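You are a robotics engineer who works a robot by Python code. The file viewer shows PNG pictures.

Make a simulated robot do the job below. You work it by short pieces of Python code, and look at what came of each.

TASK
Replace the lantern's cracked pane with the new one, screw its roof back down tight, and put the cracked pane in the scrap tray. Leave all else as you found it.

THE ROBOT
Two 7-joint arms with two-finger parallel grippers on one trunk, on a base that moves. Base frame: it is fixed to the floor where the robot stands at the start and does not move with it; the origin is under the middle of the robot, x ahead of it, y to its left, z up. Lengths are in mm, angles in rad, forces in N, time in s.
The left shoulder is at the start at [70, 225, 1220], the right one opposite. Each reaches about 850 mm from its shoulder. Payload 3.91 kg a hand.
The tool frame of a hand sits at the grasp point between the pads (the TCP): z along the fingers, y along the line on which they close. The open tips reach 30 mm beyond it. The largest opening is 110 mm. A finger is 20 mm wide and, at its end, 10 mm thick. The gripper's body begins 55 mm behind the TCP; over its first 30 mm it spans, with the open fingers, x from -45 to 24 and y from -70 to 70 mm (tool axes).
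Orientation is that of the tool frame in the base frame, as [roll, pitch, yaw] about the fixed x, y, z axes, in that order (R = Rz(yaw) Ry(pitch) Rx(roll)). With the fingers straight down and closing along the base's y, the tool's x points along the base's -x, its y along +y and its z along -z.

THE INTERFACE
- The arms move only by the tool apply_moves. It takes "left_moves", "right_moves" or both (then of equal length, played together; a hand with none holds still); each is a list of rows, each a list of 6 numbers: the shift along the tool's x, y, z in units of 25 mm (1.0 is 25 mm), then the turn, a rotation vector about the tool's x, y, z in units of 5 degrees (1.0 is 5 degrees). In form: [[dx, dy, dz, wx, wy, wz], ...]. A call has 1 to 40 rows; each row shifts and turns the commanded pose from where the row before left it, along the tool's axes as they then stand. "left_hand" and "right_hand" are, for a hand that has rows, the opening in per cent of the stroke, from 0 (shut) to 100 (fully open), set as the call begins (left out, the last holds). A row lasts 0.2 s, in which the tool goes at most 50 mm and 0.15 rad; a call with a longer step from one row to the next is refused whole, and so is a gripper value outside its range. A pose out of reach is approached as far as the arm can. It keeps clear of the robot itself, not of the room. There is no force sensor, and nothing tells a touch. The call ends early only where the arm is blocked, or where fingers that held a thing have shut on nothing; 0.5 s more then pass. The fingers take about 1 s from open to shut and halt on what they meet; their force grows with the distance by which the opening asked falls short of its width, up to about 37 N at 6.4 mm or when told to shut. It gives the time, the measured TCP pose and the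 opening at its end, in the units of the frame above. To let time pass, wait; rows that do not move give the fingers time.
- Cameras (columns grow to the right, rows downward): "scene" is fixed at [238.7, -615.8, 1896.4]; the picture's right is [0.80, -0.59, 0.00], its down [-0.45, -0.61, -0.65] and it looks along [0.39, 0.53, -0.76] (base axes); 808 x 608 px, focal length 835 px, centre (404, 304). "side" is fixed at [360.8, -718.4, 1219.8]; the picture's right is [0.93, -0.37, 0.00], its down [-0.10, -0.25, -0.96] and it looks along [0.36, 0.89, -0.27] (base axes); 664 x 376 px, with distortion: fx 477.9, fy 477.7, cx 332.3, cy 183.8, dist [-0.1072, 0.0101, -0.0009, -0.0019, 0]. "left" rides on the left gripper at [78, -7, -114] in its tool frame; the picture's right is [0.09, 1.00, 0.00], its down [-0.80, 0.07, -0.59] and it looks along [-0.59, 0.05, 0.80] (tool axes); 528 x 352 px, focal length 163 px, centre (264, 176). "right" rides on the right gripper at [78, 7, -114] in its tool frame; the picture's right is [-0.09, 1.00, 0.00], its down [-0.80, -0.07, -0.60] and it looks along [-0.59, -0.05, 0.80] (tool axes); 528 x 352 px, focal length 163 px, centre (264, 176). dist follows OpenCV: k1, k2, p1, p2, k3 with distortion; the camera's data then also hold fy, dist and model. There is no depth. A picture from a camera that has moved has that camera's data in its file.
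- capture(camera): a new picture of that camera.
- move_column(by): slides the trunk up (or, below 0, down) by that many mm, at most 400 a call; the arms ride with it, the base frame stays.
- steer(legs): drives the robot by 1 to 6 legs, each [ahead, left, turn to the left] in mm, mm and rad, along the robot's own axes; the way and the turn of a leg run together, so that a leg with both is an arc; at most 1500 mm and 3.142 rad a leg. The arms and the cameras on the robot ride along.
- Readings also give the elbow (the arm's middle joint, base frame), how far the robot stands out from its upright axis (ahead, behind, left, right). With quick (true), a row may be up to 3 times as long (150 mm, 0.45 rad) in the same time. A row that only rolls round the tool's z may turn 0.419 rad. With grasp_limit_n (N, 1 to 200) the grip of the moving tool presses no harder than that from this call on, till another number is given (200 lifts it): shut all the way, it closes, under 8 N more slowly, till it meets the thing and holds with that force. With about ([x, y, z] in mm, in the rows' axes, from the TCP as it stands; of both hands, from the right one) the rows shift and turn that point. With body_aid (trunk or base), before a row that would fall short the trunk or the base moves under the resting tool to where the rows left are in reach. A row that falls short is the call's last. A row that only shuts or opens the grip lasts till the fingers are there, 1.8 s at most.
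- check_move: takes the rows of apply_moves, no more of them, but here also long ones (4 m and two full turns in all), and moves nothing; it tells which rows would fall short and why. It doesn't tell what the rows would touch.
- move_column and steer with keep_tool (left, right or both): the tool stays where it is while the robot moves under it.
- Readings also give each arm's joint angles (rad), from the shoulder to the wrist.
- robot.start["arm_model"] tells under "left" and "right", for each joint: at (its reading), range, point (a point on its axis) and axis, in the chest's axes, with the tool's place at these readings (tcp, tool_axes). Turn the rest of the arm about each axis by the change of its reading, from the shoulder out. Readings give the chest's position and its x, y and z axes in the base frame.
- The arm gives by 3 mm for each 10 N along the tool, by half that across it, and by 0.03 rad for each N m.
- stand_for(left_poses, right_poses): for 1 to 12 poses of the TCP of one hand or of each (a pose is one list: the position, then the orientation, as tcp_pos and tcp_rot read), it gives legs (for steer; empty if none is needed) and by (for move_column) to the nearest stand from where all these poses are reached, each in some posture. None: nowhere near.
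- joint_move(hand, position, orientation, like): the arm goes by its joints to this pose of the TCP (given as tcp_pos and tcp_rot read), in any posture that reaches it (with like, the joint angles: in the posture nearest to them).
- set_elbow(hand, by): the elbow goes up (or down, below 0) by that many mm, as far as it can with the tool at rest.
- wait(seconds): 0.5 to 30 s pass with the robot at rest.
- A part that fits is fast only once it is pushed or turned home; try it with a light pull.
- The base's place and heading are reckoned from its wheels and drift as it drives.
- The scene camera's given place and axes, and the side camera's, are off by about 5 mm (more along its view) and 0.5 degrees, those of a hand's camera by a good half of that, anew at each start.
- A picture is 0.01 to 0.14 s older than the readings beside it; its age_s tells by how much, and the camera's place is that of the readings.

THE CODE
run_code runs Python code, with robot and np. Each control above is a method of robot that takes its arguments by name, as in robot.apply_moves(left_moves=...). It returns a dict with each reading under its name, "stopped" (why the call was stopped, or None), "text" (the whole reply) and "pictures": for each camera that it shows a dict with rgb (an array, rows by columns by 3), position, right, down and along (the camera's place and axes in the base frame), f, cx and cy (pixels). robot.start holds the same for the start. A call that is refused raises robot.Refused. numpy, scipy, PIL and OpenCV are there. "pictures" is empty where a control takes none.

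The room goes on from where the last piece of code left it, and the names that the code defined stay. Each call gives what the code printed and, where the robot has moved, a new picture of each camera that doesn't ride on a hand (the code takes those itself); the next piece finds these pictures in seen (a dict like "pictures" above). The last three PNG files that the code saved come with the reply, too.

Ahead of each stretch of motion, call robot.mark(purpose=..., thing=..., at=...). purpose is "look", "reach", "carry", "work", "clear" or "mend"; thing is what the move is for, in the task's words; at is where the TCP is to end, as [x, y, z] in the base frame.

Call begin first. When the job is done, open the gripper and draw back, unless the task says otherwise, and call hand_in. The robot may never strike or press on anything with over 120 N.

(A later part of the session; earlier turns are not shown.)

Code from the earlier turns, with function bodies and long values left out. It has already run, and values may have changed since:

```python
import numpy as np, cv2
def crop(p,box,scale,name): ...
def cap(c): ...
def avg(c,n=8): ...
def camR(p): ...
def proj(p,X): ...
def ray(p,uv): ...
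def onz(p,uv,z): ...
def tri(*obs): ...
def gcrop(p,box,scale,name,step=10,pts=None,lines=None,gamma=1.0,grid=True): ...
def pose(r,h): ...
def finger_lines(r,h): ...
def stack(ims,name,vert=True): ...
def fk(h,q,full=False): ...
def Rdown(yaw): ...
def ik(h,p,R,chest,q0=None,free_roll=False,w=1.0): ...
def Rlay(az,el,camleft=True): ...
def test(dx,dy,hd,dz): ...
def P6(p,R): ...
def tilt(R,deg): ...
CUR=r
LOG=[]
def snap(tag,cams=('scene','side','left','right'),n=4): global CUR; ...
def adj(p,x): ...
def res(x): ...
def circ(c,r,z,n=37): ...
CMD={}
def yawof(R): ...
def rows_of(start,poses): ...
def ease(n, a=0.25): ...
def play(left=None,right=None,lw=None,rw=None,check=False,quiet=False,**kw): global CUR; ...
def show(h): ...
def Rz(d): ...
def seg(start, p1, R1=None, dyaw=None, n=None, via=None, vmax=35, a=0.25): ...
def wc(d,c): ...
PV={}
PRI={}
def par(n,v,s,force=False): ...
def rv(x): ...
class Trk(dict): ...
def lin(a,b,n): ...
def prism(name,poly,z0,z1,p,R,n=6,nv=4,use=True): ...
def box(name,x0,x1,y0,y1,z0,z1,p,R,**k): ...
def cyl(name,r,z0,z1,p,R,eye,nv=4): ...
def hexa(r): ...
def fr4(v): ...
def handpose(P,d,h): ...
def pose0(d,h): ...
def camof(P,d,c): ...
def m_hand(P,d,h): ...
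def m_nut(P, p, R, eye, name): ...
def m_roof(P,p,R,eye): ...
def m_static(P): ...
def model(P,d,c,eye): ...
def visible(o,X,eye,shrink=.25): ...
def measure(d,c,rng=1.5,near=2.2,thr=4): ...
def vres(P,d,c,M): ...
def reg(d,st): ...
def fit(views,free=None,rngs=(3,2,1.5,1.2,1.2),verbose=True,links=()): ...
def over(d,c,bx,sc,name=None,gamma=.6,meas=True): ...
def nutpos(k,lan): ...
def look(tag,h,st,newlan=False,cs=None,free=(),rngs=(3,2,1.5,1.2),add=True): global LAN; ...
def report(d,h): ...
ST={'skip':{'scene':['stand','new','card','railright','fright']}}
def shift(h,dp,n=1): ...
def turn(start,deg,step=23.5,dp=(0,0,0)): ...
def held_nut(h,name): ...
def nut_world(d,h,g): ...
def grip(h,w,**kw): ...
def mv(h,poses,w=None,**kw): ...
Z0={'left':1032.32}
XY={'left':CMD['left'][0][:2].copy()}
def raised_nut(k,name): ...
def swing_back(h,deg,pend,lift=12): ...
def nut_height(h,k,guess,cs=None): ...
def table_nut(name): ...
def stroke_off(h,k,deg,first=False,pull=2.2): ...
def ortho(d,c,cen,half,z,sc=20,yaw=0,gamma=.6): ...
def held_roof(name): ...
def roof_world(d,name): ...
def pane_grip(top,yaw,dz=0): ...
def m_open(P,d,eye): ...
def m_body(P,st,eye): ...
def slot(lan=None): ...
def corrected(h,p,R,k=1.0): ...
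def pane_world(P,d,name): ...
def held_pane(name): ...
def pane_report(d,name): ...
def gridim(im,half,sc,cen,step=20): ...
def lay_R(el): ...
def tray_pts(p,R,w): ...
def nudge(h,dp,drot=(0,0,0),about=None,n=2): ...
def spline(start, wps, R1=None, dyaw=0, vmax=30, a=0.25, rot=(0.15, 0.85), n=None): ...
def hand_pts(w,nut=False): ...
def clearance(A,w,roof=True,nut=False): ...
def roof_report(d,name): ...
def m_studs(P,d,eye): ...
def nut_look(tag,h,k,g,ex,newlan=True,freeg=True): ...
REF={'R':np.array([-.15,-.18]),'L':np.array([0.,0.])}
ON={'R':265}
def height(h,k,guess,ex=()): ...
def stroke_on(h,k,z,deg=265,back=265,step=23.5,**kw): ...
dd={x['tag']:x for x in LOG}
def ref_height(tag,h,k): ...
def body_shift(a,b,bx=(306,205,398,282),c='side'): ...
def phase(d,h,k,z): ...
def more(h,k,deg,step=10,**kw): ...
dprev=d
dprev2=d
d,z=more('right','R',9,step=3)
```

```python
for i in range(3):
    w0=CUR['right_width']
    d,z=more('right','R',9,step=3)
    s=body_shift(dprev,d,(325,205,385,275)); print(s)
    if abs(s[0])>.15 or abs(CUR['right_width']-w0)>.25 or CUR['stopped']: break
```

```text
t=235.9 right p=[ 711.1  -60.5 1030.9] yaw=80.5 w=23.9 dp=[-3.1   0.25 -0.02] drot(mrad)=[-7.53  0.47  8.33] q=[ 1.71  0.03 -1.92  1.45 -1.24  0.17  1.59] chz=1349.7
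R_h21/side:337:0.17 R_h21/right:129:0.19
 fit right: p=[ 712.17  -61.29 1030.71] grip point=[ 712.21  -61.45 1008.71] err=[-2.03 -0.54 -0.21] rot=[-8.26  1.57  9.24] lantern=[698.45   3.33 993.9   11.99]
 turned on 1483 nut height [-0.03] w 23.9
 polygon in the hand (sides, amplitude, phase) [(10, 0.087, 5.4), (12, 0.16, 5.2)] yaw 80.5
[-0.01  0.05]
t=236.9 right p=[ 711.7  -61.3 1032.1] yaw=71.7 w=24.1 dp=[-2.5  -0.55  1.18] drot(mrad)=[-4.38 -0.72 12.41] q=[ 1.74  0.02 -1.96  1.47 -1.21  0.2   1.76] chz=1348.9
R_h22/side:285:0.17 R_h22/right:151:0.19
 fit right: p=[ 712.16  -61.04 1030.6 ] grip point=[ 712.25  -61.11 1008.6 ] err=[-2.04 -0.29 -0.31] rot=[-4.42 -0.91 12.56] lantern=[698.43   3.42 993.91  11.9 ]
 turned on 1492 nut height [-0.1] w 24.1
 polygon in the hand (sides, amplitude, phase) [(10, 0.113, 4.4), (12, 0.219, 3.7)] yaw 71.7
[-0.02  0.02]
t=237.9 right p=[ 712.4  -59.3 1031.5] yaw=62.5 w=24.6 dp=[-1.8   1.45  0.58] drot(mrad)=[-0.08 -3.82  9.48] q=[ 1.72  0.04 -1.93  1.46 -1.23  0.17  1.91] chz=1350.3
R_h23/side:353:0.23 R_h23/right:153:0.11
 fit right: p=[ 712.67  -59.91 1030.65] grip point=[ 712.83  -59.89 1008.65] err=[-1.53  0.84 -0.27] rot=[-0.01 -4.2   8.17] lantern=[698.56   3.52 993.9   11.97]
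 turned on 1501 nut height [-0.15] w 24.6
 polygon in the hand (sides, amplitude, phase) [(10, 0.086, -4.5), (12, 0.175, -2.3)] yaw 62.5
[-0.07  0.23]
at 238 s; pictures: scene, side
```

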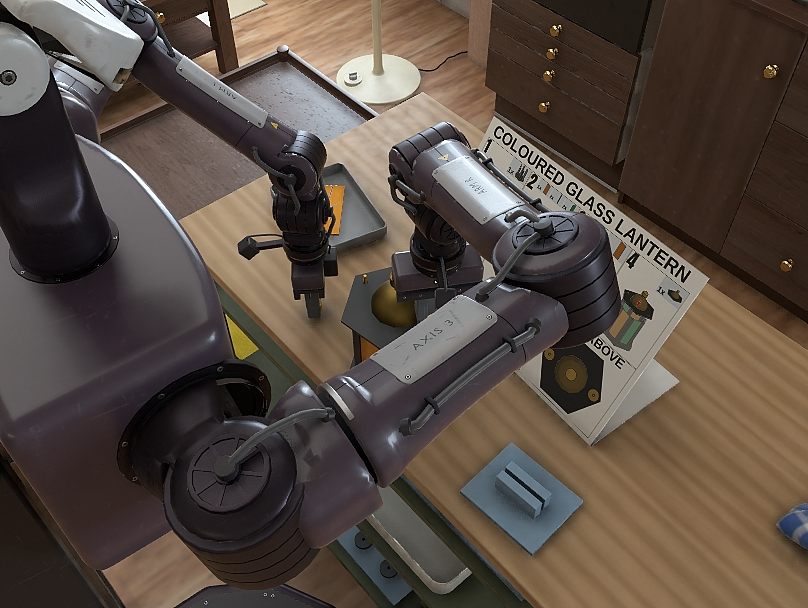

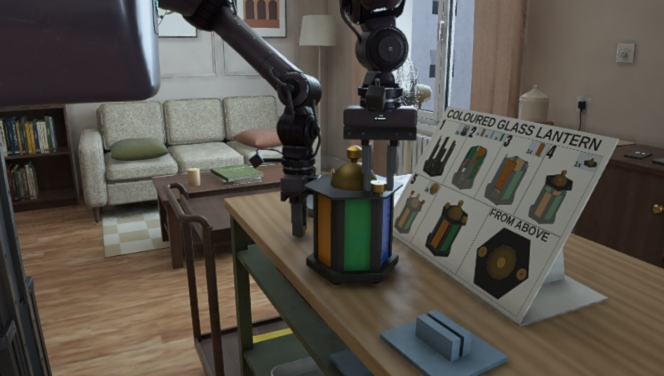

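```python
robot.mark(purpose='clear',thing='right roof nut',at=[700,-430,1130])
grip('right',33); assert CUR['right_width']>30
d,z=height('right','R',0); phase(d,'right','R',z); DR_TIGHT=d
robot.mark(purpose='carry',thing='left roof nut',at=[684,68,1035])
p0=CMD['left'][0]; e=np.array([686.2,67.9,1048])
A=spline(CMD['left'],[p0+[0,0,110],[658,185,1075],e+[0,0,27],e],vmax=24)
q0=CMD['right'][0]
B=spline(CMD['right'],[q0+[0,0,30],q0+[0,0,75],[700,-430,1130]],n=len(A),a=.25)
print(len(A),clearance(A,24,nut=True),clearance(B,33))
print(np.array([np.r_[a[0],b[0]] for a,b in zip(A,B)]).round()[::2])
r=play(left=A,right=B,check=True)
if 'every row' in r['text']:
    play(left=A,right=B)
    ST['nutR']=1; ST['skip']={'scene':['stand','fright','railright']}; ST['hands']=('left',)
    par('gLb',[0,0,17.9],[1.5,1,.3],force=True)
    d=nut_look('L2_over','left','L','gLb',[m_studs])
    stack([over(d,'left',(220,100,310,190),9,None),over(d,'side',(300,140,370,190),12,None,meas=False)],'b.png'); over(d,'scene',(335,240,405,305),12,'a.png',meas=False)
```

```text
t=239.5 right p=[ 711.5  -61.1 1033.5] yaw=62.0 w=32.8 dp=[-2.7  -0.35  2.58] drot(mrad)=[-1.03 -5.58 -0.53] q=[ 1.72  0.04 -1.93  1.47 -1.23  0.17  1.91] chz=1349.6
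R_h24/side:337:0.23 R_h24/right:174:0.19
 fit right: p=[ 711.82  -60.95 1031.22] grip point=[ 711.98  -60.95 1009.22] err=[-2.38 -0.2   0.3 ] rot=[-1.11 -4.2  -2.28] lantern=[698.34   3.7  993.9   11.84]
 turned on 1501 nut height [-0.19] w 32.8
 polygon in the hand (sides, amplitude, phase) [(10, 0.087, -7.1), (12, 0.149, -3.9)] yaw 61.9
18 [48. 48. 48. 48. 48. 48. 48. 63. 70. 65. 50. 41. 38. 26. 21. 12.  5.  2.] [  4.   8.  18.  30.  60.  65.  70.  87. 117. 147. 172. 188. 205. 235. 259. 275. 285. 288.]
[[ 658.  185.  877.  714.  -61. 1034.]
 [ 658.  185.  898.  714.  -61. 1062.]
 [ 658.  185.  939.  713.  -92. 1097.]
 [ 658.  185.  985.  711. -154. 1106.]
 [ 658.  185. 1032.  708. -217. 1113.]
 [ 663.  162. 1069.  706. -280. 1119.]
 [ 674.  118. 1075.  703. -343. 1124.]
 [ 683.   79. 1067.  701. -399. 1128.]
 [ 686.   68. 1051.  700. -427. 1130.]]
every row is in reach
t=244.4 left p=[ 684.4   68.7 1048.3] yaw=-32.3 w=24.3 dp=[-1.8  0.8  0.3] drot(mrad)=[-3.   -0.39 -6.1 ] q=[ 1.86  0.73 -2.04  1.97 -1.23  0.09  2.21] chz=1349.0
t=244.4 right p=[ 696.1 -428.8 1130.6] yaw=62.0 w=32.8 dp=[-3.9  1.2  0.6] drot(mrad)=[ 0.73 -6.52 -0.54] q=[ 2.27  1.06 -2.29  1.91 -1.37  0.27  1.25] chz=1349.0
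L2_over/scene:246:0.15 L2_over/side:263:0.17 L2_over/left:153:0.17
 fit left: p=[ 684.36   68.09 1047.6 ] grip point=[ 684.39   67.92 1025.6 ] err=[-1.84  0.19 -0.4 ] rot=[-6.29  1.64 -7.24] lantern=[698.27   3.2  993.95  12.  ]
 nut in hand [-0.16  0.1  17.79] top rel. seat [ 0.09 -0.09 16.61] bottom [ 0.11 -0.23 16.61] tilt [ 1.33 -7.3 ]
at 244 s; pictures: scene, side, b.png, a.png
```

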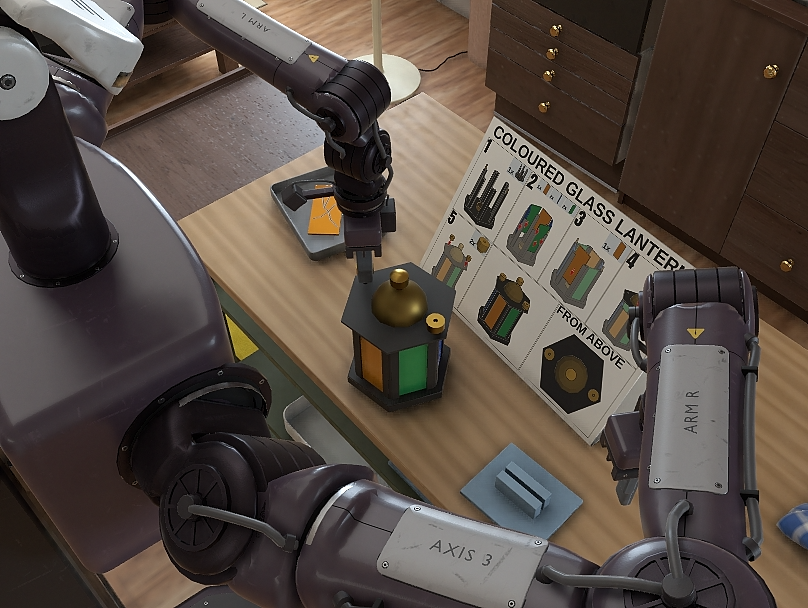

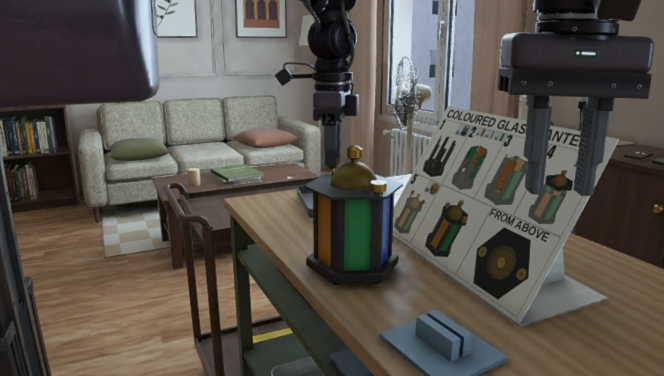

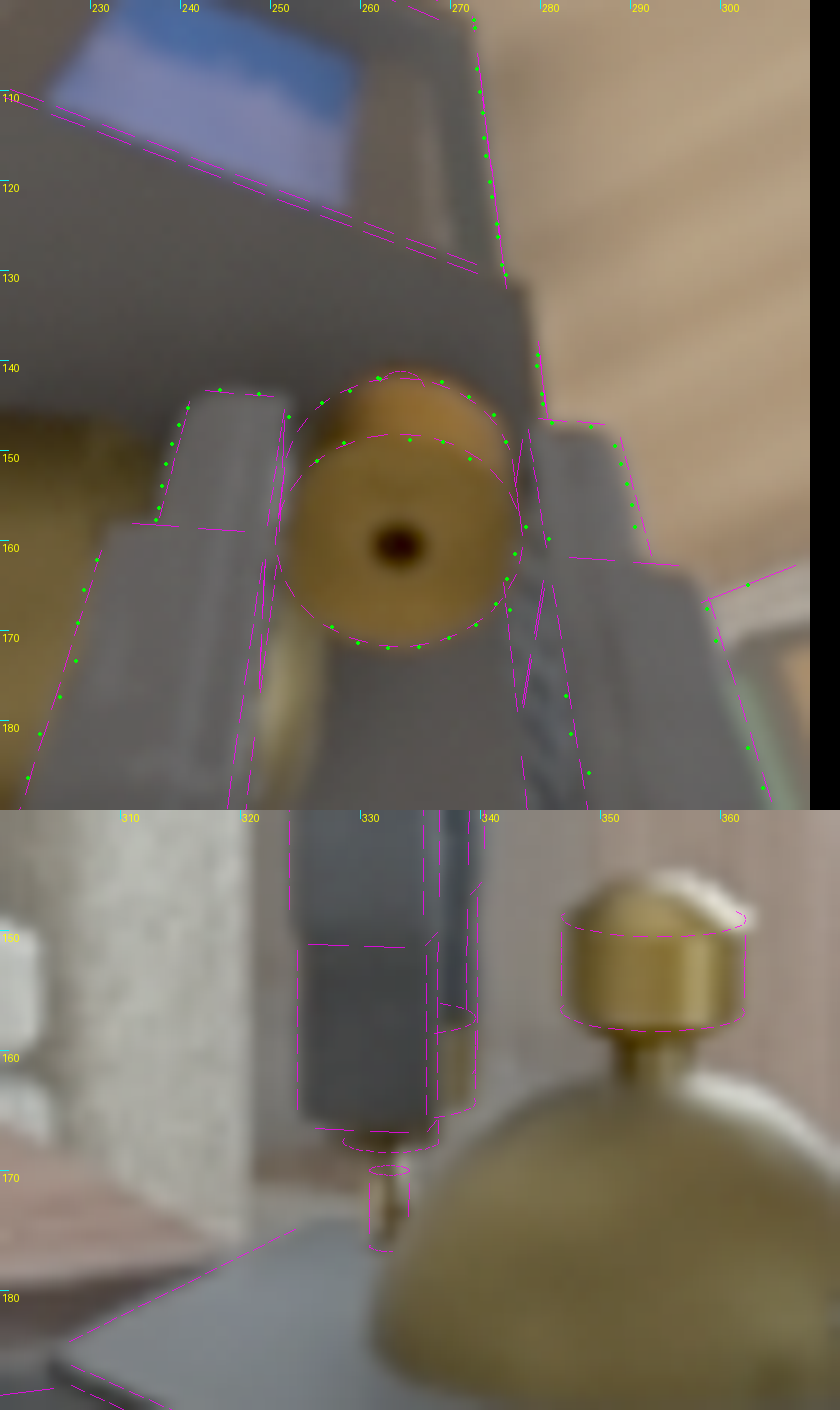

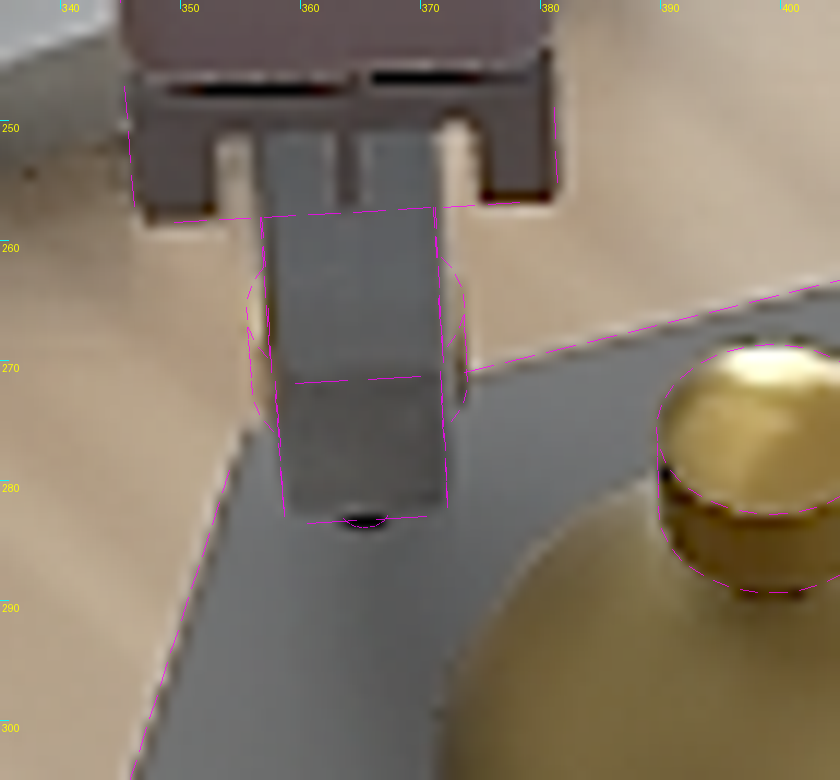

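```python
dd={x['tag']:x for x in LOG}
for t in('stand','L_up','N_rel'): print(t,body_shift(dd[t],d,(325,205,385,275)),body_shift(dd[t],d,(392,358,445,402),'scene'))
for t in('L_t2','L_s4','L_s5'):
    x=dd[t]; g=x.get('g','gL1'); fit([(x,c) for c in('scene','side','left')],free=[f'h_{t}_left',g],verbose=False); print(t,nut_world(x,'left',g))
print(nut_world(d,'left','gLb'))
```

```text
stand [-0.16  0.13] [0.08 0.48]
L_up [-0.04  0.16] [0.06 0.51]
N_rel [-0.01  0.3 ] [0.06 0.51]
L_t2 [ 684.12   68.88 1013.54]
L_s4 [ 683.69   68.88 1016.64]
L_s5 [ 683.67   68.8  1017.34]
[ 684.57   67.96 1029.81]
at 244 s; pictures: none, as the robot has not moved
```

```python
def free_roof(name):
    def f(P,d,eye):
        p,R=fr4(P[name]); return m_roof(P,p,R,eye)
    return f
def split_fit(x,g):
    old=x['st']; t=x['tag']; par('body'+t,PV[old['lan']],[2,2,.05,1],force=True); PV['body'+t][2]=PRI['body'+t][0][2]=994.04; par('roof'+t,PV[old['lan']],[2,2,1,1],force=True)
    x['st']=dict(old,lan='body'+t,open=1,roof=0,extra=[m_open,free_roof('roof'+t),held_nut('left',g)])
    fit([(x,c) for c in('scene','side','left')],free=[f'h_{t}_left',g,'body'+t,'roof'+t],verbose=False,rngs=(2,1.5,1.2,1.2)); x['st']=old
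    p,R=handpose(PV,x,'left'); b=nut_world(x,'left',g)-nutpos('L','body'+t)+R[:,2]*19.2+[0,0,19.2]
    print(t,'body',PV['body'+t],'roof',PV['roof'+t],'stud',nutpos('L','body'+t)[:2],'nut-stud',b); return b
for t in('L_t2','L_s4','L_s5'): split_fit(dd[t],dd[t].get('g','gL1'))
b=split_fit(d,'gLb')
```

```text
L_t2 body [698.21   3.8  994.03  12.51] roof [698.03   3.51 994.31  12.41] stud [683.85  68.53] nut-stud [0.21 0.01 0.45]
L_s4 body [698.23   3.79 994.03  12.49] roof [698.1    3.58 994.24  12.36] stud [683.89  68.52] nut-stud [-0.27  0.28  3.42]
L_s5 body [698.21   3.76 994.03  12.48] roof [698.13   3.58 994.26  12.37] stud [683.88  68.49] nut-stud [-0.24  0.16  4.17]
L2_over body [698.34   3.18 994.02  11.88] roof [698.07   2.99 994.12  11.98] stud [684.69  68.06] nut-stud [-0.2  -0.48 16.74]
at 244 s; pictures: none, as the robot has not moved
```

```python
REF['L']=np.array([.2,.35])   # relative to the joint lantern fit
mv('left',nudge('left',[.1,.55,-3.3],[4,0,0],about=np.array([0,0,37.]),n=2))
d=nut_look('L2_tip','left','L','gLb',[m_studs],newlan=False); b=d['nut']
if np.linalg.norm(REF['L']-b[:2])<.9:
    mv('left',nudge('left',[*(REF['L']-b[:2])*.7,9.8-b[2]],n=3))
    d=nut_look('L2_on','left','L','gLb',[m_studs],newlan=False); b=d['nut']
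```

```text
t=245.1 left p=[ 685.9   67.5 1046. ] yaw=-32.3 w=24.3 dp=[-0.4 -0.8  1.3] drot(mrad)=[ 2.37 -2.73 -6.07] q=[ 1.87  0.72 -2.07  1.97 -1.21  0.08  2.22] chz=1349.2
L2_tip/scene:247:0.15 L2_tip/side:264:0.17 L2_tip/left:150:0.17
 fit left: p=[ 684.49   68.94 1044.22] grip point=[ 684.62   68.96 1022.22] err=[-1.81  0.64 -0.48] rot=[-1.79 -3.19 -7.15] lantern=[698.27   3.2  993.95  12.  ]
 nut in hand [-0.32  0.17 18.06] top rel. seat [ 0.48  0.89 12.96] bottom [ 0.6   0.91 12.96] tilt [6.2  1.18]
t=245.9 left p=[ 683.6   68.  1044.1] yaw=-32.3 w=24.3 dp=[-2.42  0.09  2.56] drot(mrad)=[ 1.31 -4.42 -6.07] q=[ 1.86  0.72 -2.07  1.97 -1.21  0.07  2.22] chz=1349.2
L2_on/scene:241:0.15 L2_on/side:257:0.17 L2_on/left:149:0.13
 fit left: p=[ 683.76   68.63 1040.9 ] grip point=[ 683.93   68.64 1018.9 ] err=[-2.27  0.72 -0.64] rot=[-2.29 -4.71 -7.09] lantern=[698.27   3.2  993.95  12.  ]
 nut in hand [-0.17  0.07 17.93] top rel. seat [-0.4   0.56  9.77] bottom [-0.26  0.57  9.77] tilt [7.72 0.68]
at 246 s; pictures: scene, side
```

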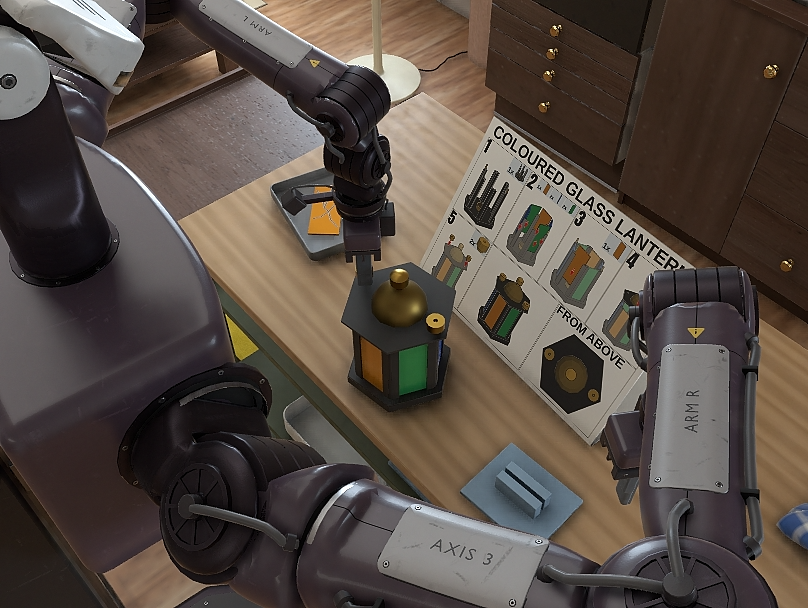

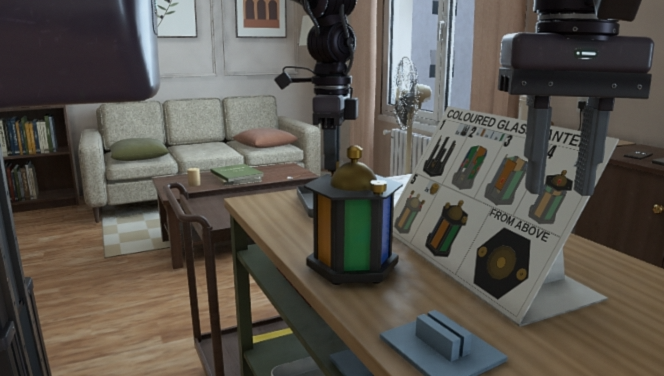

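```python
mv('left',nudge('left',[.4,-.15,3.0-b[2]],[0,4,0],about=np.array([0,0,37.]),n=3))
d=nut_look('L2_thr','left','L','gLb',[m_studs],newlan=False); b=d['nut']
if 3.4<b[2]<5:
    robot.mark(purpose='work',thing='screw left roof nut down',at=[684,68,1031])
    mv('left',turn(CMD['left'],-265,step=18,dp=[.3,0,-.6])); ON['L']=265
    d,z=height('left','L',3.3); phase(d,'left','L',z); print(CMD['left'][0])
```

```text
t=246.7 left p=[ 683.8   67.5 1037. ] yaw=-32.5 w=23.9 dp=[-2.77 -0.26  2.24] drot(mrad)=[-1.25 -6.82 -8.08] q=[ 1.85  0.72 -2.07  1.96 -1.2   0.06  2.22] chz=1349.2
L2_thr/scene:252:0.15 L2_thr/side:246:0.17 L2_thr/left:151:0.17
 fit left: p=[ 684.07   68.9  1034.7 ] grip point=[ 684.19   68.88 1012.7 ] err=[-2.5   1.14 -0.06] rot=[-3.77 -6.35 -6.97] lantern=[698.27   3.2  993.95  12.  ]
 nut in hand [-0.56  0.   17.83] top rel. seat [0.15 0.54 3.68] bottom [0.26 0.52 3.68] tilt [ 5.36 -0.79]
t=250.1 left p=[ 683.7   67.7 1035.6] yaw=62.4 w=24.2 dp=[-3.17 -0.06  1.44] drot(mrad)=[ -4.2   -3.29 -10.96] q=[ 1.98  0.65 -2.25  1.98 -1.06  0.13 -2.37] chz=1348.4
L_h25/scene:280:0.15 L_h25/side:278:0.17 L_h25/left:149:0.13
 fit left: p=[ 684.22   68.   1034.23] grip point=[ 684.28   67.94 1012.23] err=[-2.65  0.24  0.07] rot=[-5.94 -3.38 -9.96] lantern=[698.1    3.22 993.98  12.14]
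 turned on 265 nut height [3.37] w 24.2
 polygon in the hand (sides, amplitude, phase) [(10, 0.108, 15.7), (12, 0.129, 13.1)] yaw 62.4
[ 686.87   67.76 1034.16]
at 250 s; pictures: scene, side
```

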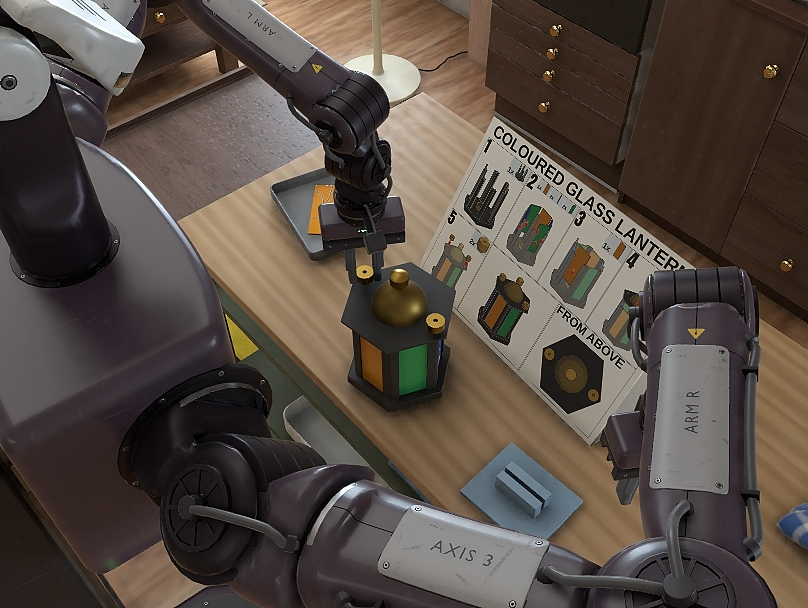

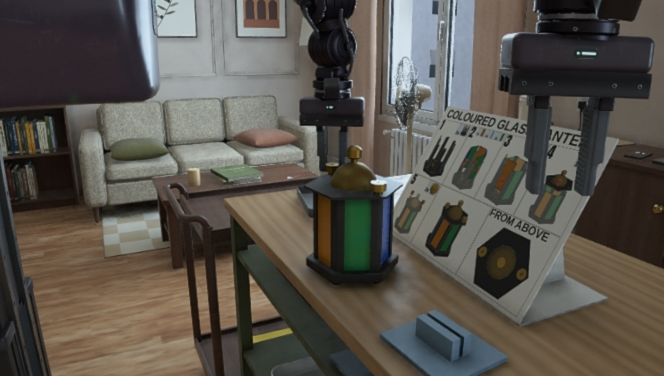

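```python
XY['left']=np.array([686.8,67.7]); Z0['left']=1031.6
for i in range(4):
    d,z2=stroke_on('left','L',z)
    ok=abs(z-z2-.74)<.45; z=z2
    if not ok or (i<3 and z<.85): break
phase(d,'left','L',z)
```

```text
L_h26/scene:280:0.15 L_h26/side:285:0.13 L_h26/left:158:0.13
 fit left: p=[ 684.75   68.91 1034.74] grip point=[ 684.8    68.91 1012.74] err=[-2.05  1.21  0.71] rot=[-3.14 -3.46 -8.24] lantern=[698.08   3.25 994.    12.16]
 turned on 530 nut height [2.61] w 24.7
L_h27/scene:281:0.15 L_h27/side:277:0.17 L_h27/left:156:0.17
 fit left: p=[ 684.29   68.06 1034.01] grip point=[ 684.37   68.08 1012.01] err=[-2.51  0.36  0.73] rot=[ -2.2   -4.6  -11.83] lantern=[698.07   3.2  994.02  12.13]
 turned on 795 nut height [1.91] w 24.7
L_h28/scene:278:0.15 L_h28/side:285:0.17 L_h28/left:157:0.17
 fit left: p=[ 684.42   68.28 1032.5 ] grip point=[ 684.51   68.38 1010.5 ] err=[-2.38  0.58 -0.08] rot=[  1.4   -4.83 -10.61] lantern=[698.03   3.17 994.02  12.2 ]
 turned on 1060 nut height [1.2] w 23.8
L_h29/scene:282:0.15 L_h29/side:285:0.17 L_h29/left:162:0.17
 fit left: p=[ 684.27   68.07 1031.61] grip point=[ 684.31   68.02 1009.61] err=[-2.53  0.37 -0.26] rot=[-5.55 -2.7  -7.57] lantern=[698.09   3.23 994.01  12.13]
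 turned on 1325 nut height [0.32] w 25.2
 polygon in the hand (sides, amplitude, phase) [(10, 0.081, -13.1), (12, 0.143, -8.6)] yaw 62.6
at 280 s; pictures: scene, side
```

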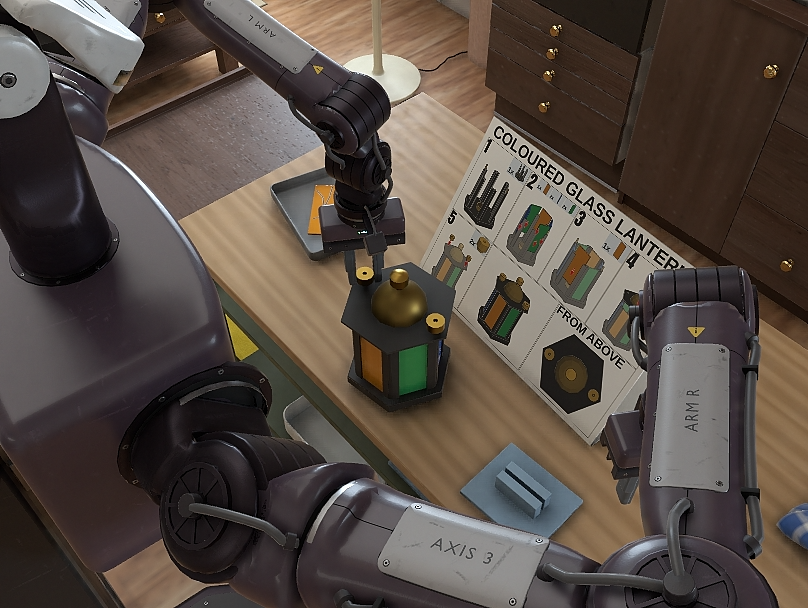

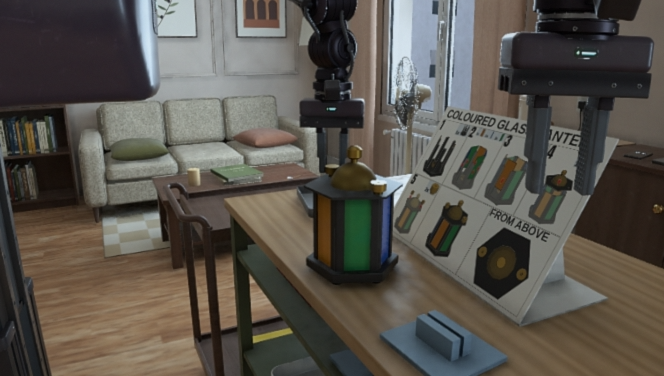

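```python
dprev=d
grip('left',33,quiet=True); assert CUR['left_width']>30
swing_back('left',190,[*XY['left'],Z0['left']+.3]); grip('left',0); assert 23<CUR['left_width']<27
A=turn(CMD['left'],-110,step=16,dp=[0,0,-.4]); A+=turn(A[-1],-35,step=6,dp=[0,0,-.1]); mv('left',A); ON['L']+=145
d,z=height('left','L',0); phase(d,'left','L',z); print(body_shift(dprev,d,(392,358,445,402),'scene'))
```

```text
t=284.5 left p=[ 684.9   67.7 1033.8] yaw=-106.9 w=24.6 dp=[-1.9  0.   1.9] drot(mrad)=[-0.62 -0.06  0.92] q=[ 1.77  0.73 -1.99  1.94 -1.26  0.03  0.89] chz=1348.6
t=287.5 left p=[ 683.5   67.7 1033.4] yaw=108.4 w=24.6 dp=[-3.3  0.   2. ] drot(mrad)=[-1.55 -2.21  7.65] q=[ 1.95  0.66 -2.22  1.97 -1.08  0.12 -1.58] chz=1348.9
L_h30/scene:295:0.15 L_h30/side:324:0.17 L_h30/left:140:0.17
 fit left: p=[ 684.2    68.69 1031.66] grip point=[ 684.22   68.71 1009.66] err=[-2.6   0.99  0.26] rot=[-2.32 -2.03  9.59] lantern=[698.05   3.2  994.06  12.14]
 turned on 1470 nut height [-0.16] w 24.6
 polygon in the hand (sides, amplitude, phase) [(10, 0.056, 0.9), (12, 0.124, 0.6)] yaw 108.5
[-0.   -0.02]
at 287 s; pictures: scene, side
```

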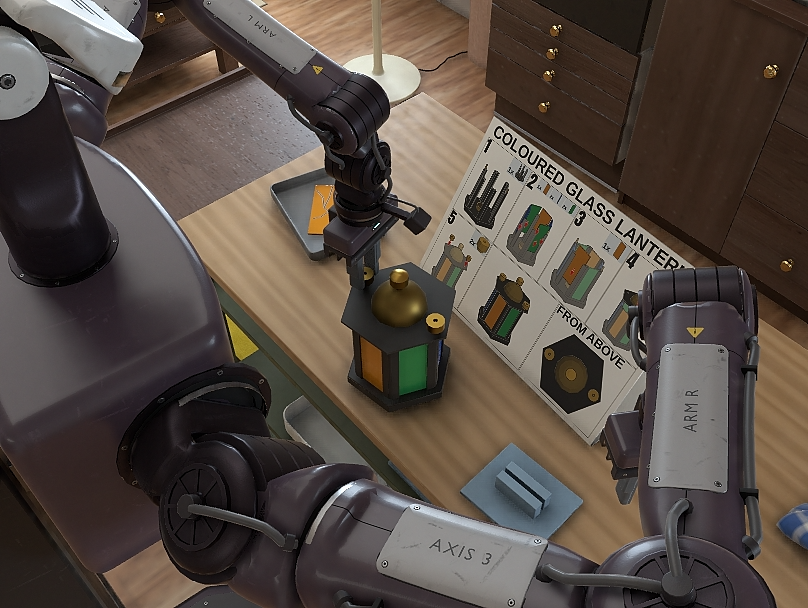

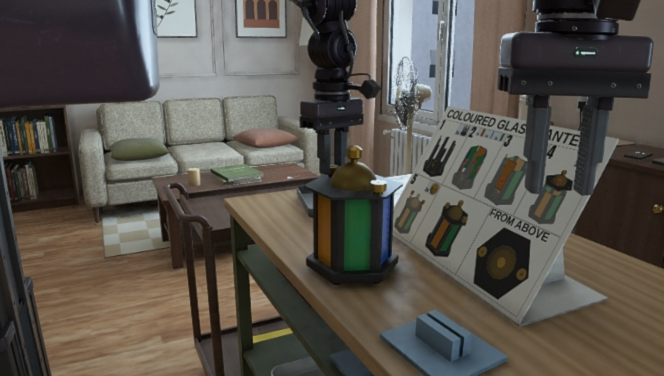

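```python
d,z=more('left','L',18,step=3); print(body_shift(dprev,d,(392,358,445,402),'scene'))
```

```text
t=289.0 left p=[ 683.5   66.7 1033.6] yaw=89.8 w=24.1 dp=[-3.3 -1.   2.2] drot(mrad)=[ 1.   -1.41 -3.2 ] q=[ 1.95  0.66 -2.22  1.97 -1.08  0.11 -1.9 ] chz=1349.6
L_h31/scene:306:0.15 L_h31/side:336:0.17 L_h31/left:133:0.17
 fit left: p=[ 684.45   67.74 1031.6 ] grip point=[ 684.48   67.82 1009.6 ] err=[-2.35  0.04  0.2 ] rot=[ 0.66 -2.42 -3.13] lantern=[698.07   3.2  994.04  12.14]
 turned on 1488 nut height [0.05] w 24.1
 polygon in the hand (sides, amplitude, phase) [(10, 0.091, 14.0), (12, 0.117, 12.4)] yaw 89.8
[-0.02 -0.  ]
at 289 s; pictures: scene, side
```

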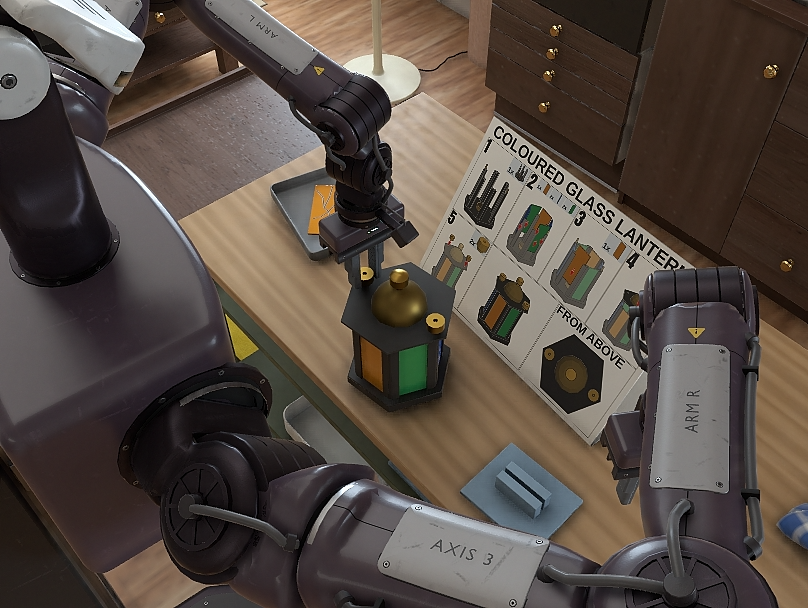

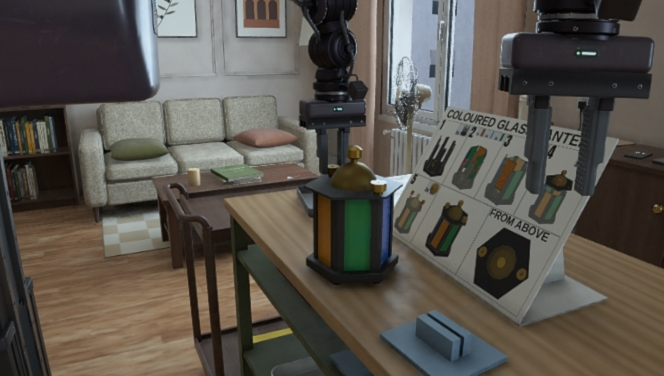

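```python
d,z=more('left','L',26,step=3.3); print(body_shift(dprev,d,(392,358,445,402),'scene'))
for t in('L_hover','L_at'): phase(dd[t],'left','L',0)
```

```text
t=290.8 left p=[ 683.6   67.2 1033.5] yaw=64.9 w=24.8 dp=[-3.2 -0.5  2.1] drot(mrad)=[ 0.4  -0.88 15.59] q=[ 1.94  0.66 -2.21  1.97 -1.09  0.11 -2.34] chz=1348.2
L_h32/scene:282:0.15 L_h32/side:309:0.17 L_h32/left:155:0.17
 fit left: p=[ 684.42   68.3  1031.24] grip point=[ 684.45   68.37 1009.24] err=[-2.38  0.6  -0.16] rot=[-0.12 -2.15 17.01] lantern=[698.09   3.2  994.01  12.15]
 turned on 1514 nut height [0.01] w 24.8
 polygon in the hand (sides, amplitude, phase) [(10, 0.02, -5.1), (12, 0.149, -1.7)] yaw 65.0
[ 0.02 -0.01]
 polygon in the hand (sides, amplitude, phase) [(10, 0.119, -8.9), (12, 0.137, -8.3)] yaw 63.1
 polygon in the hand (sides, amplitude, phase) [(10, 0.102, -10.0), (12, 0.158, -8.9)] yaw 63.2
at 291 s; pictures: scene, side
```

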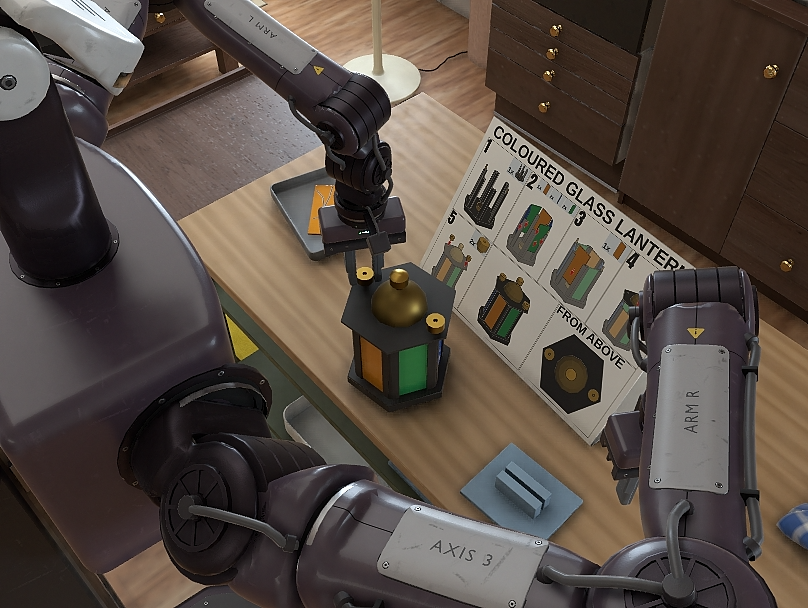

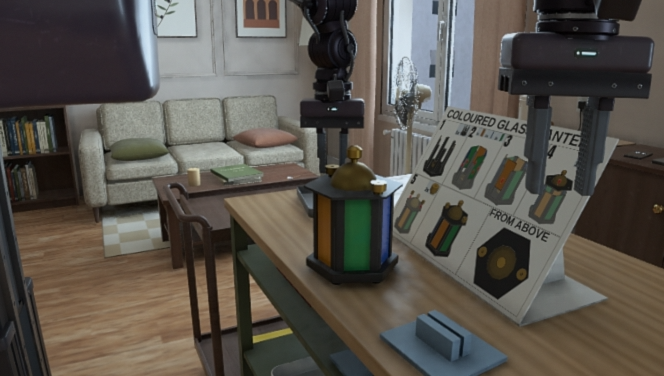

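```python
robot.mark(purpose='clear',thing='left roof nut',at=[600,250,1140])
grip('left',33); assert CUR['left_width']>30
q0=CMD['left'][0]
A=spline(CMD['left'],[q0+[0,0,30],q0+[0,0,75],[600,250,1140]],vmax=32)
print(clearance(A,33))
k=next(i for i,a in enumerate(A) if np.hypot(a[0][0]-698,a[0][1]-3)>95 and a[0][2]>1100)
print(k,len(A))
play(left=A[:k+1]); play(left=A[k+1:],right=[CMD['right']],lw=110,rw=110)
ST['nutL']=1
d=look('end','left',dict(ST),newlan=True,add=False); print(PV['lan0'])
stack([gcrop(x['scene'],(330,250,470,420),5,None,gamma=.7,grid=False) for x in(LOG[0],d)],'a.png',vert=False)
stack([gcrop(x['side'],(295,135,415,295),6,None,gamma=.7,grid=False) for x in(LOG[0],d)],'b.png',vert=False)
crop(d['left'],(0,0,528,230),2.5,'c.png')
print('tray',body_shift(LOG[0],d,(350,200,395,255),'scene'),'stand',body_shift(LOG[0],d,(385,330,450,372)),'card',body_shift(LOG[0],d,(475,230,540,300)))
```

```text
t=291.7 left p=[ 683.5   68.1 1031.9] yaw=63.7 w=33.5 dp=[-3.3  0.4  0.5] drot(mrad)=[-0.05 -1.78 -5.41] q=[ 1.94  0.66 -2.21  1.97 -1.09  0.11 -2.35] chz=1348.2
[  6.  12.  28.  43.  68.  78.  84.  97. 108. 126. 140. 145.]
4 12
t=293.2 left p=[ 665.9  106.3 1108.2] yaw=63.7 w=33.5 dp=[-2.34 -0.39  1.12] drot(mrad)=[-0.05 -1.78 -5.41] q=[ 2.15  0.85 -2.17  2.1  -1.25  0.24 -2.41] chz=1348.2
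t=295.3 left p=[ 609.3  226.8 1135.9] yaw=63.9 w=110.0 dp=[  9.3 -23.2  -4.1] drot(mrad)=[-4.98 -0.49 -1.4 ] q=[ 2.65  1.3  -2.56  2.24 -1.47  0.23 -2.77] chz=1349.0
t=295.3 right p=[ 695.3 -430.1 1131.8] yaw=61.7 w=109.9 dp=[-4.7 -0.1  1.8] drot(mrad)=[ 3.7   1.17 -4.5 ] q=[ 2.26  1.06 -2.28  1.91 -1.38  0.27  1.25] chz=1349.0
end/scene:360:0.15 end/side:358:0.17 end/left:156:0.23
 fit left: p=[ 608.56  229.19 1134.8 ] grip point=[ 608.59  229.05 1112.8 ] err=[  8.56 -20.81  -5.2 ] rot=[-9.34 -2.36 -2.14] lantern=[698.12   3.26 993.93  12.08]
[698.17   3.73 994.08  12.55]
tray [-0.05  0.05] stand [0.33 0.36] card [ 0.01 -0.03]
at 295 s; pictures: scene, side, a.png, b.png, c.png
```

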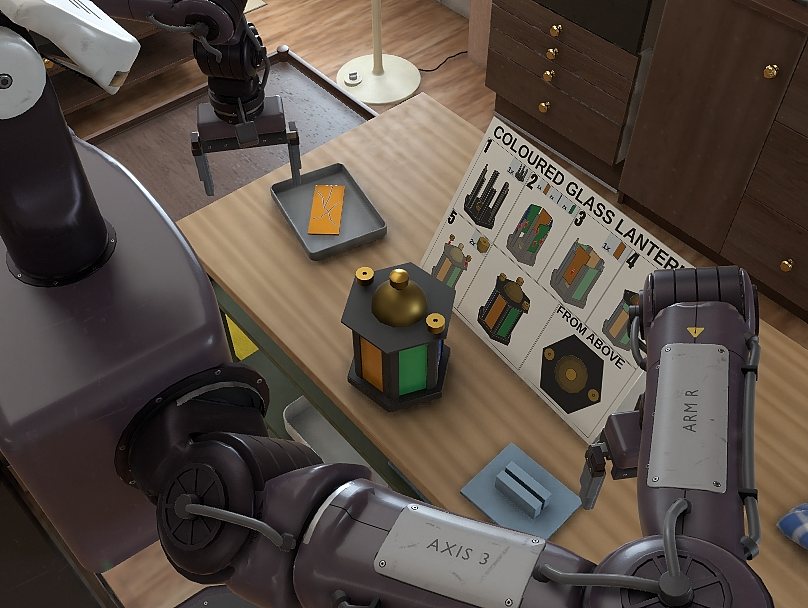

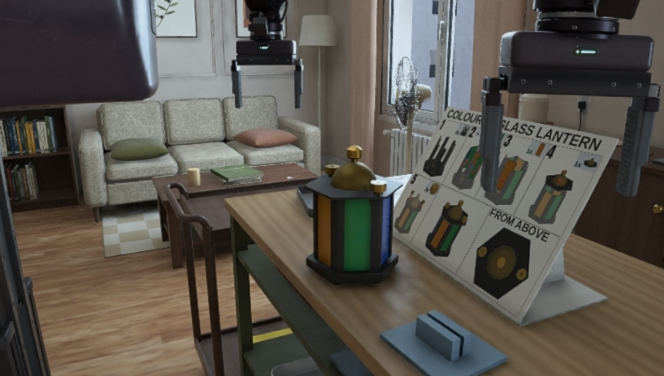

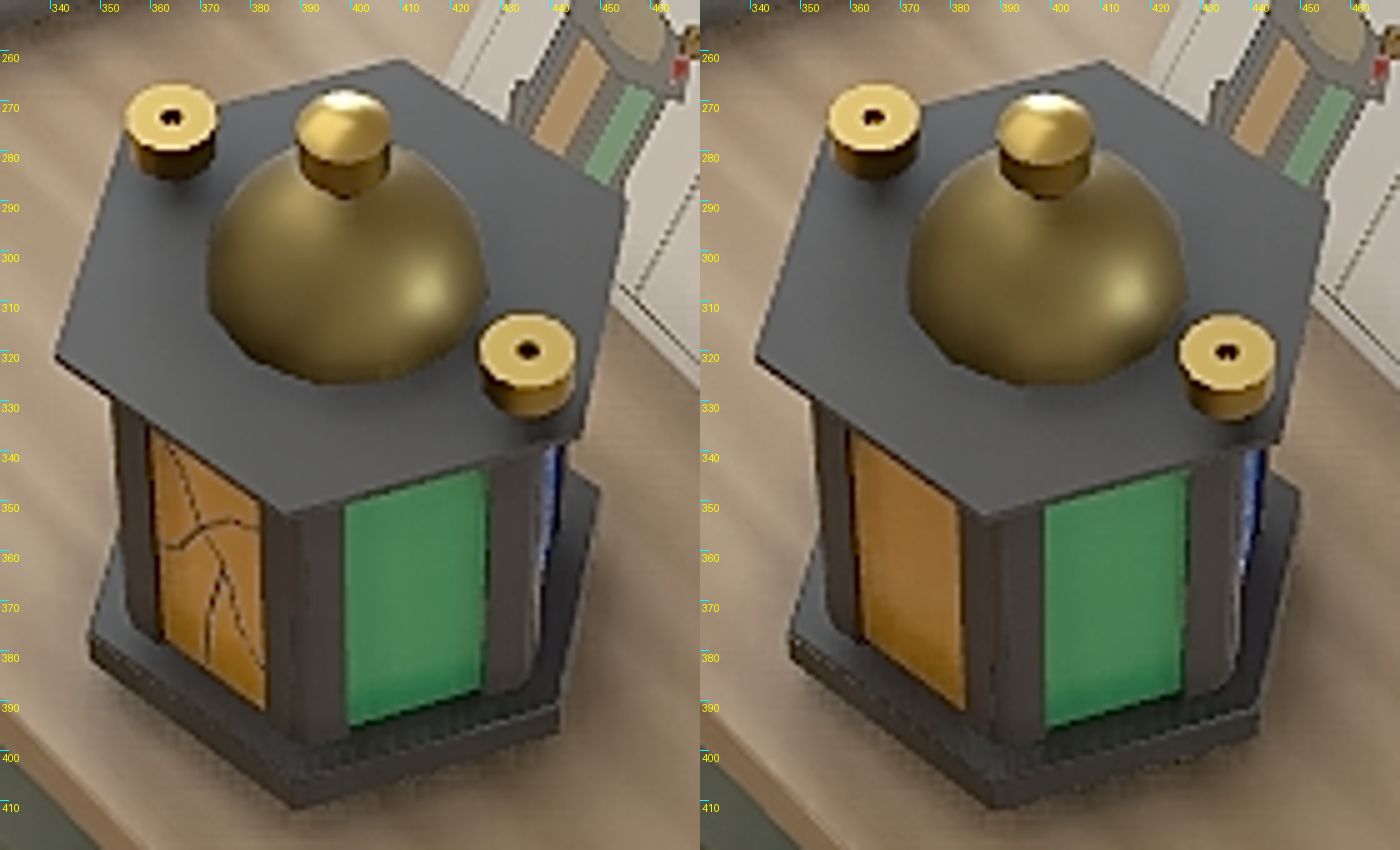

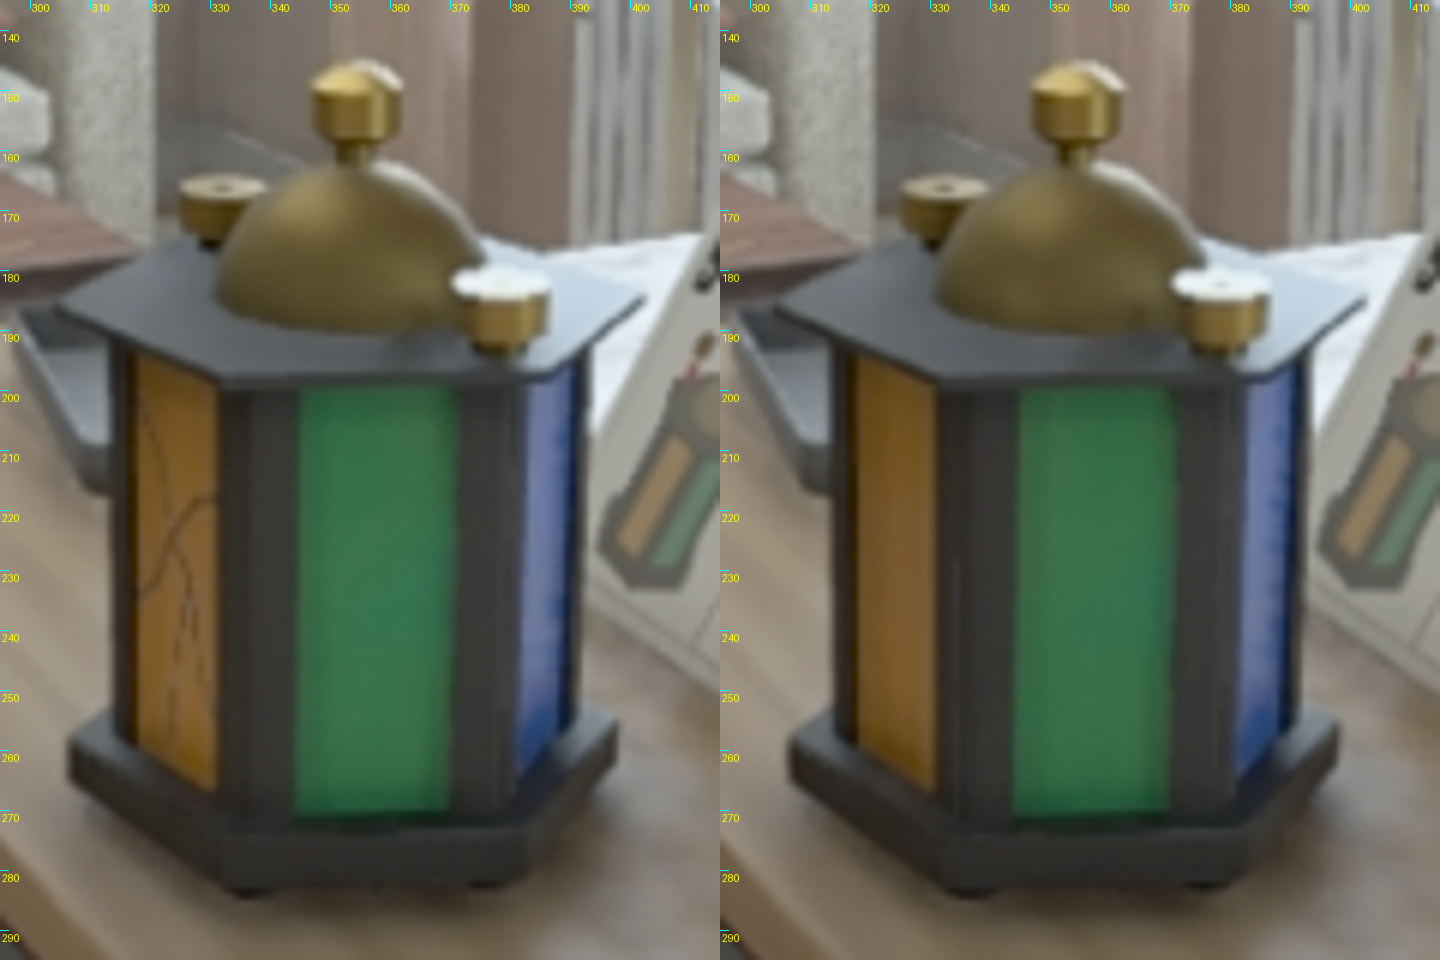

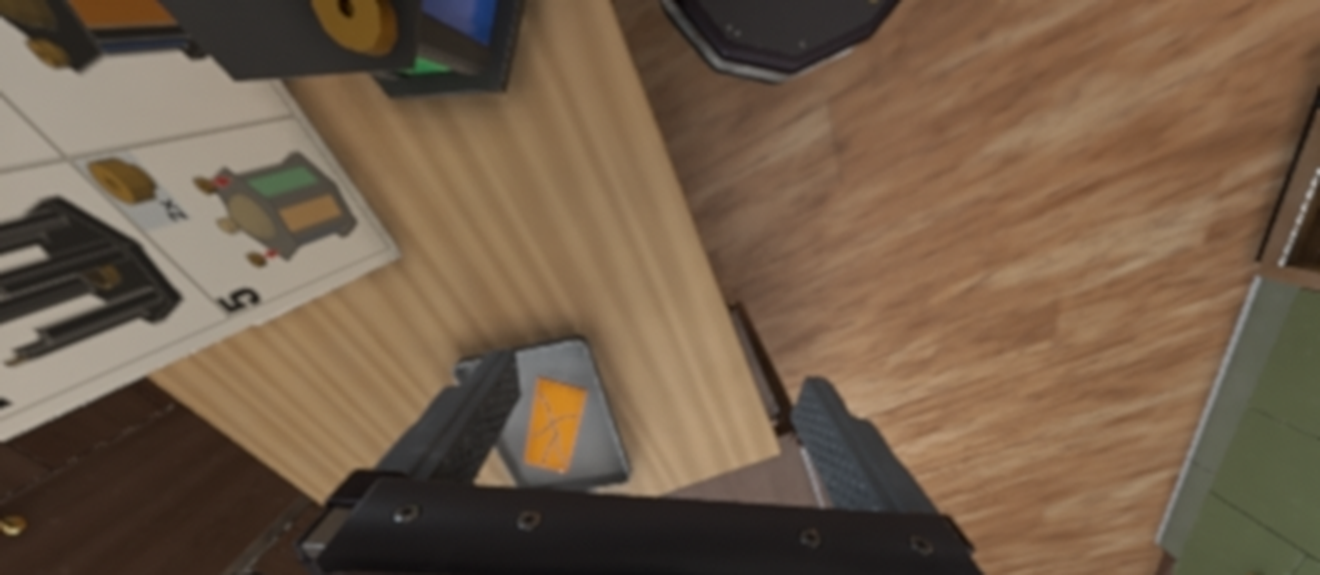

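Request:
hand_in()

```text
Handed in.
```

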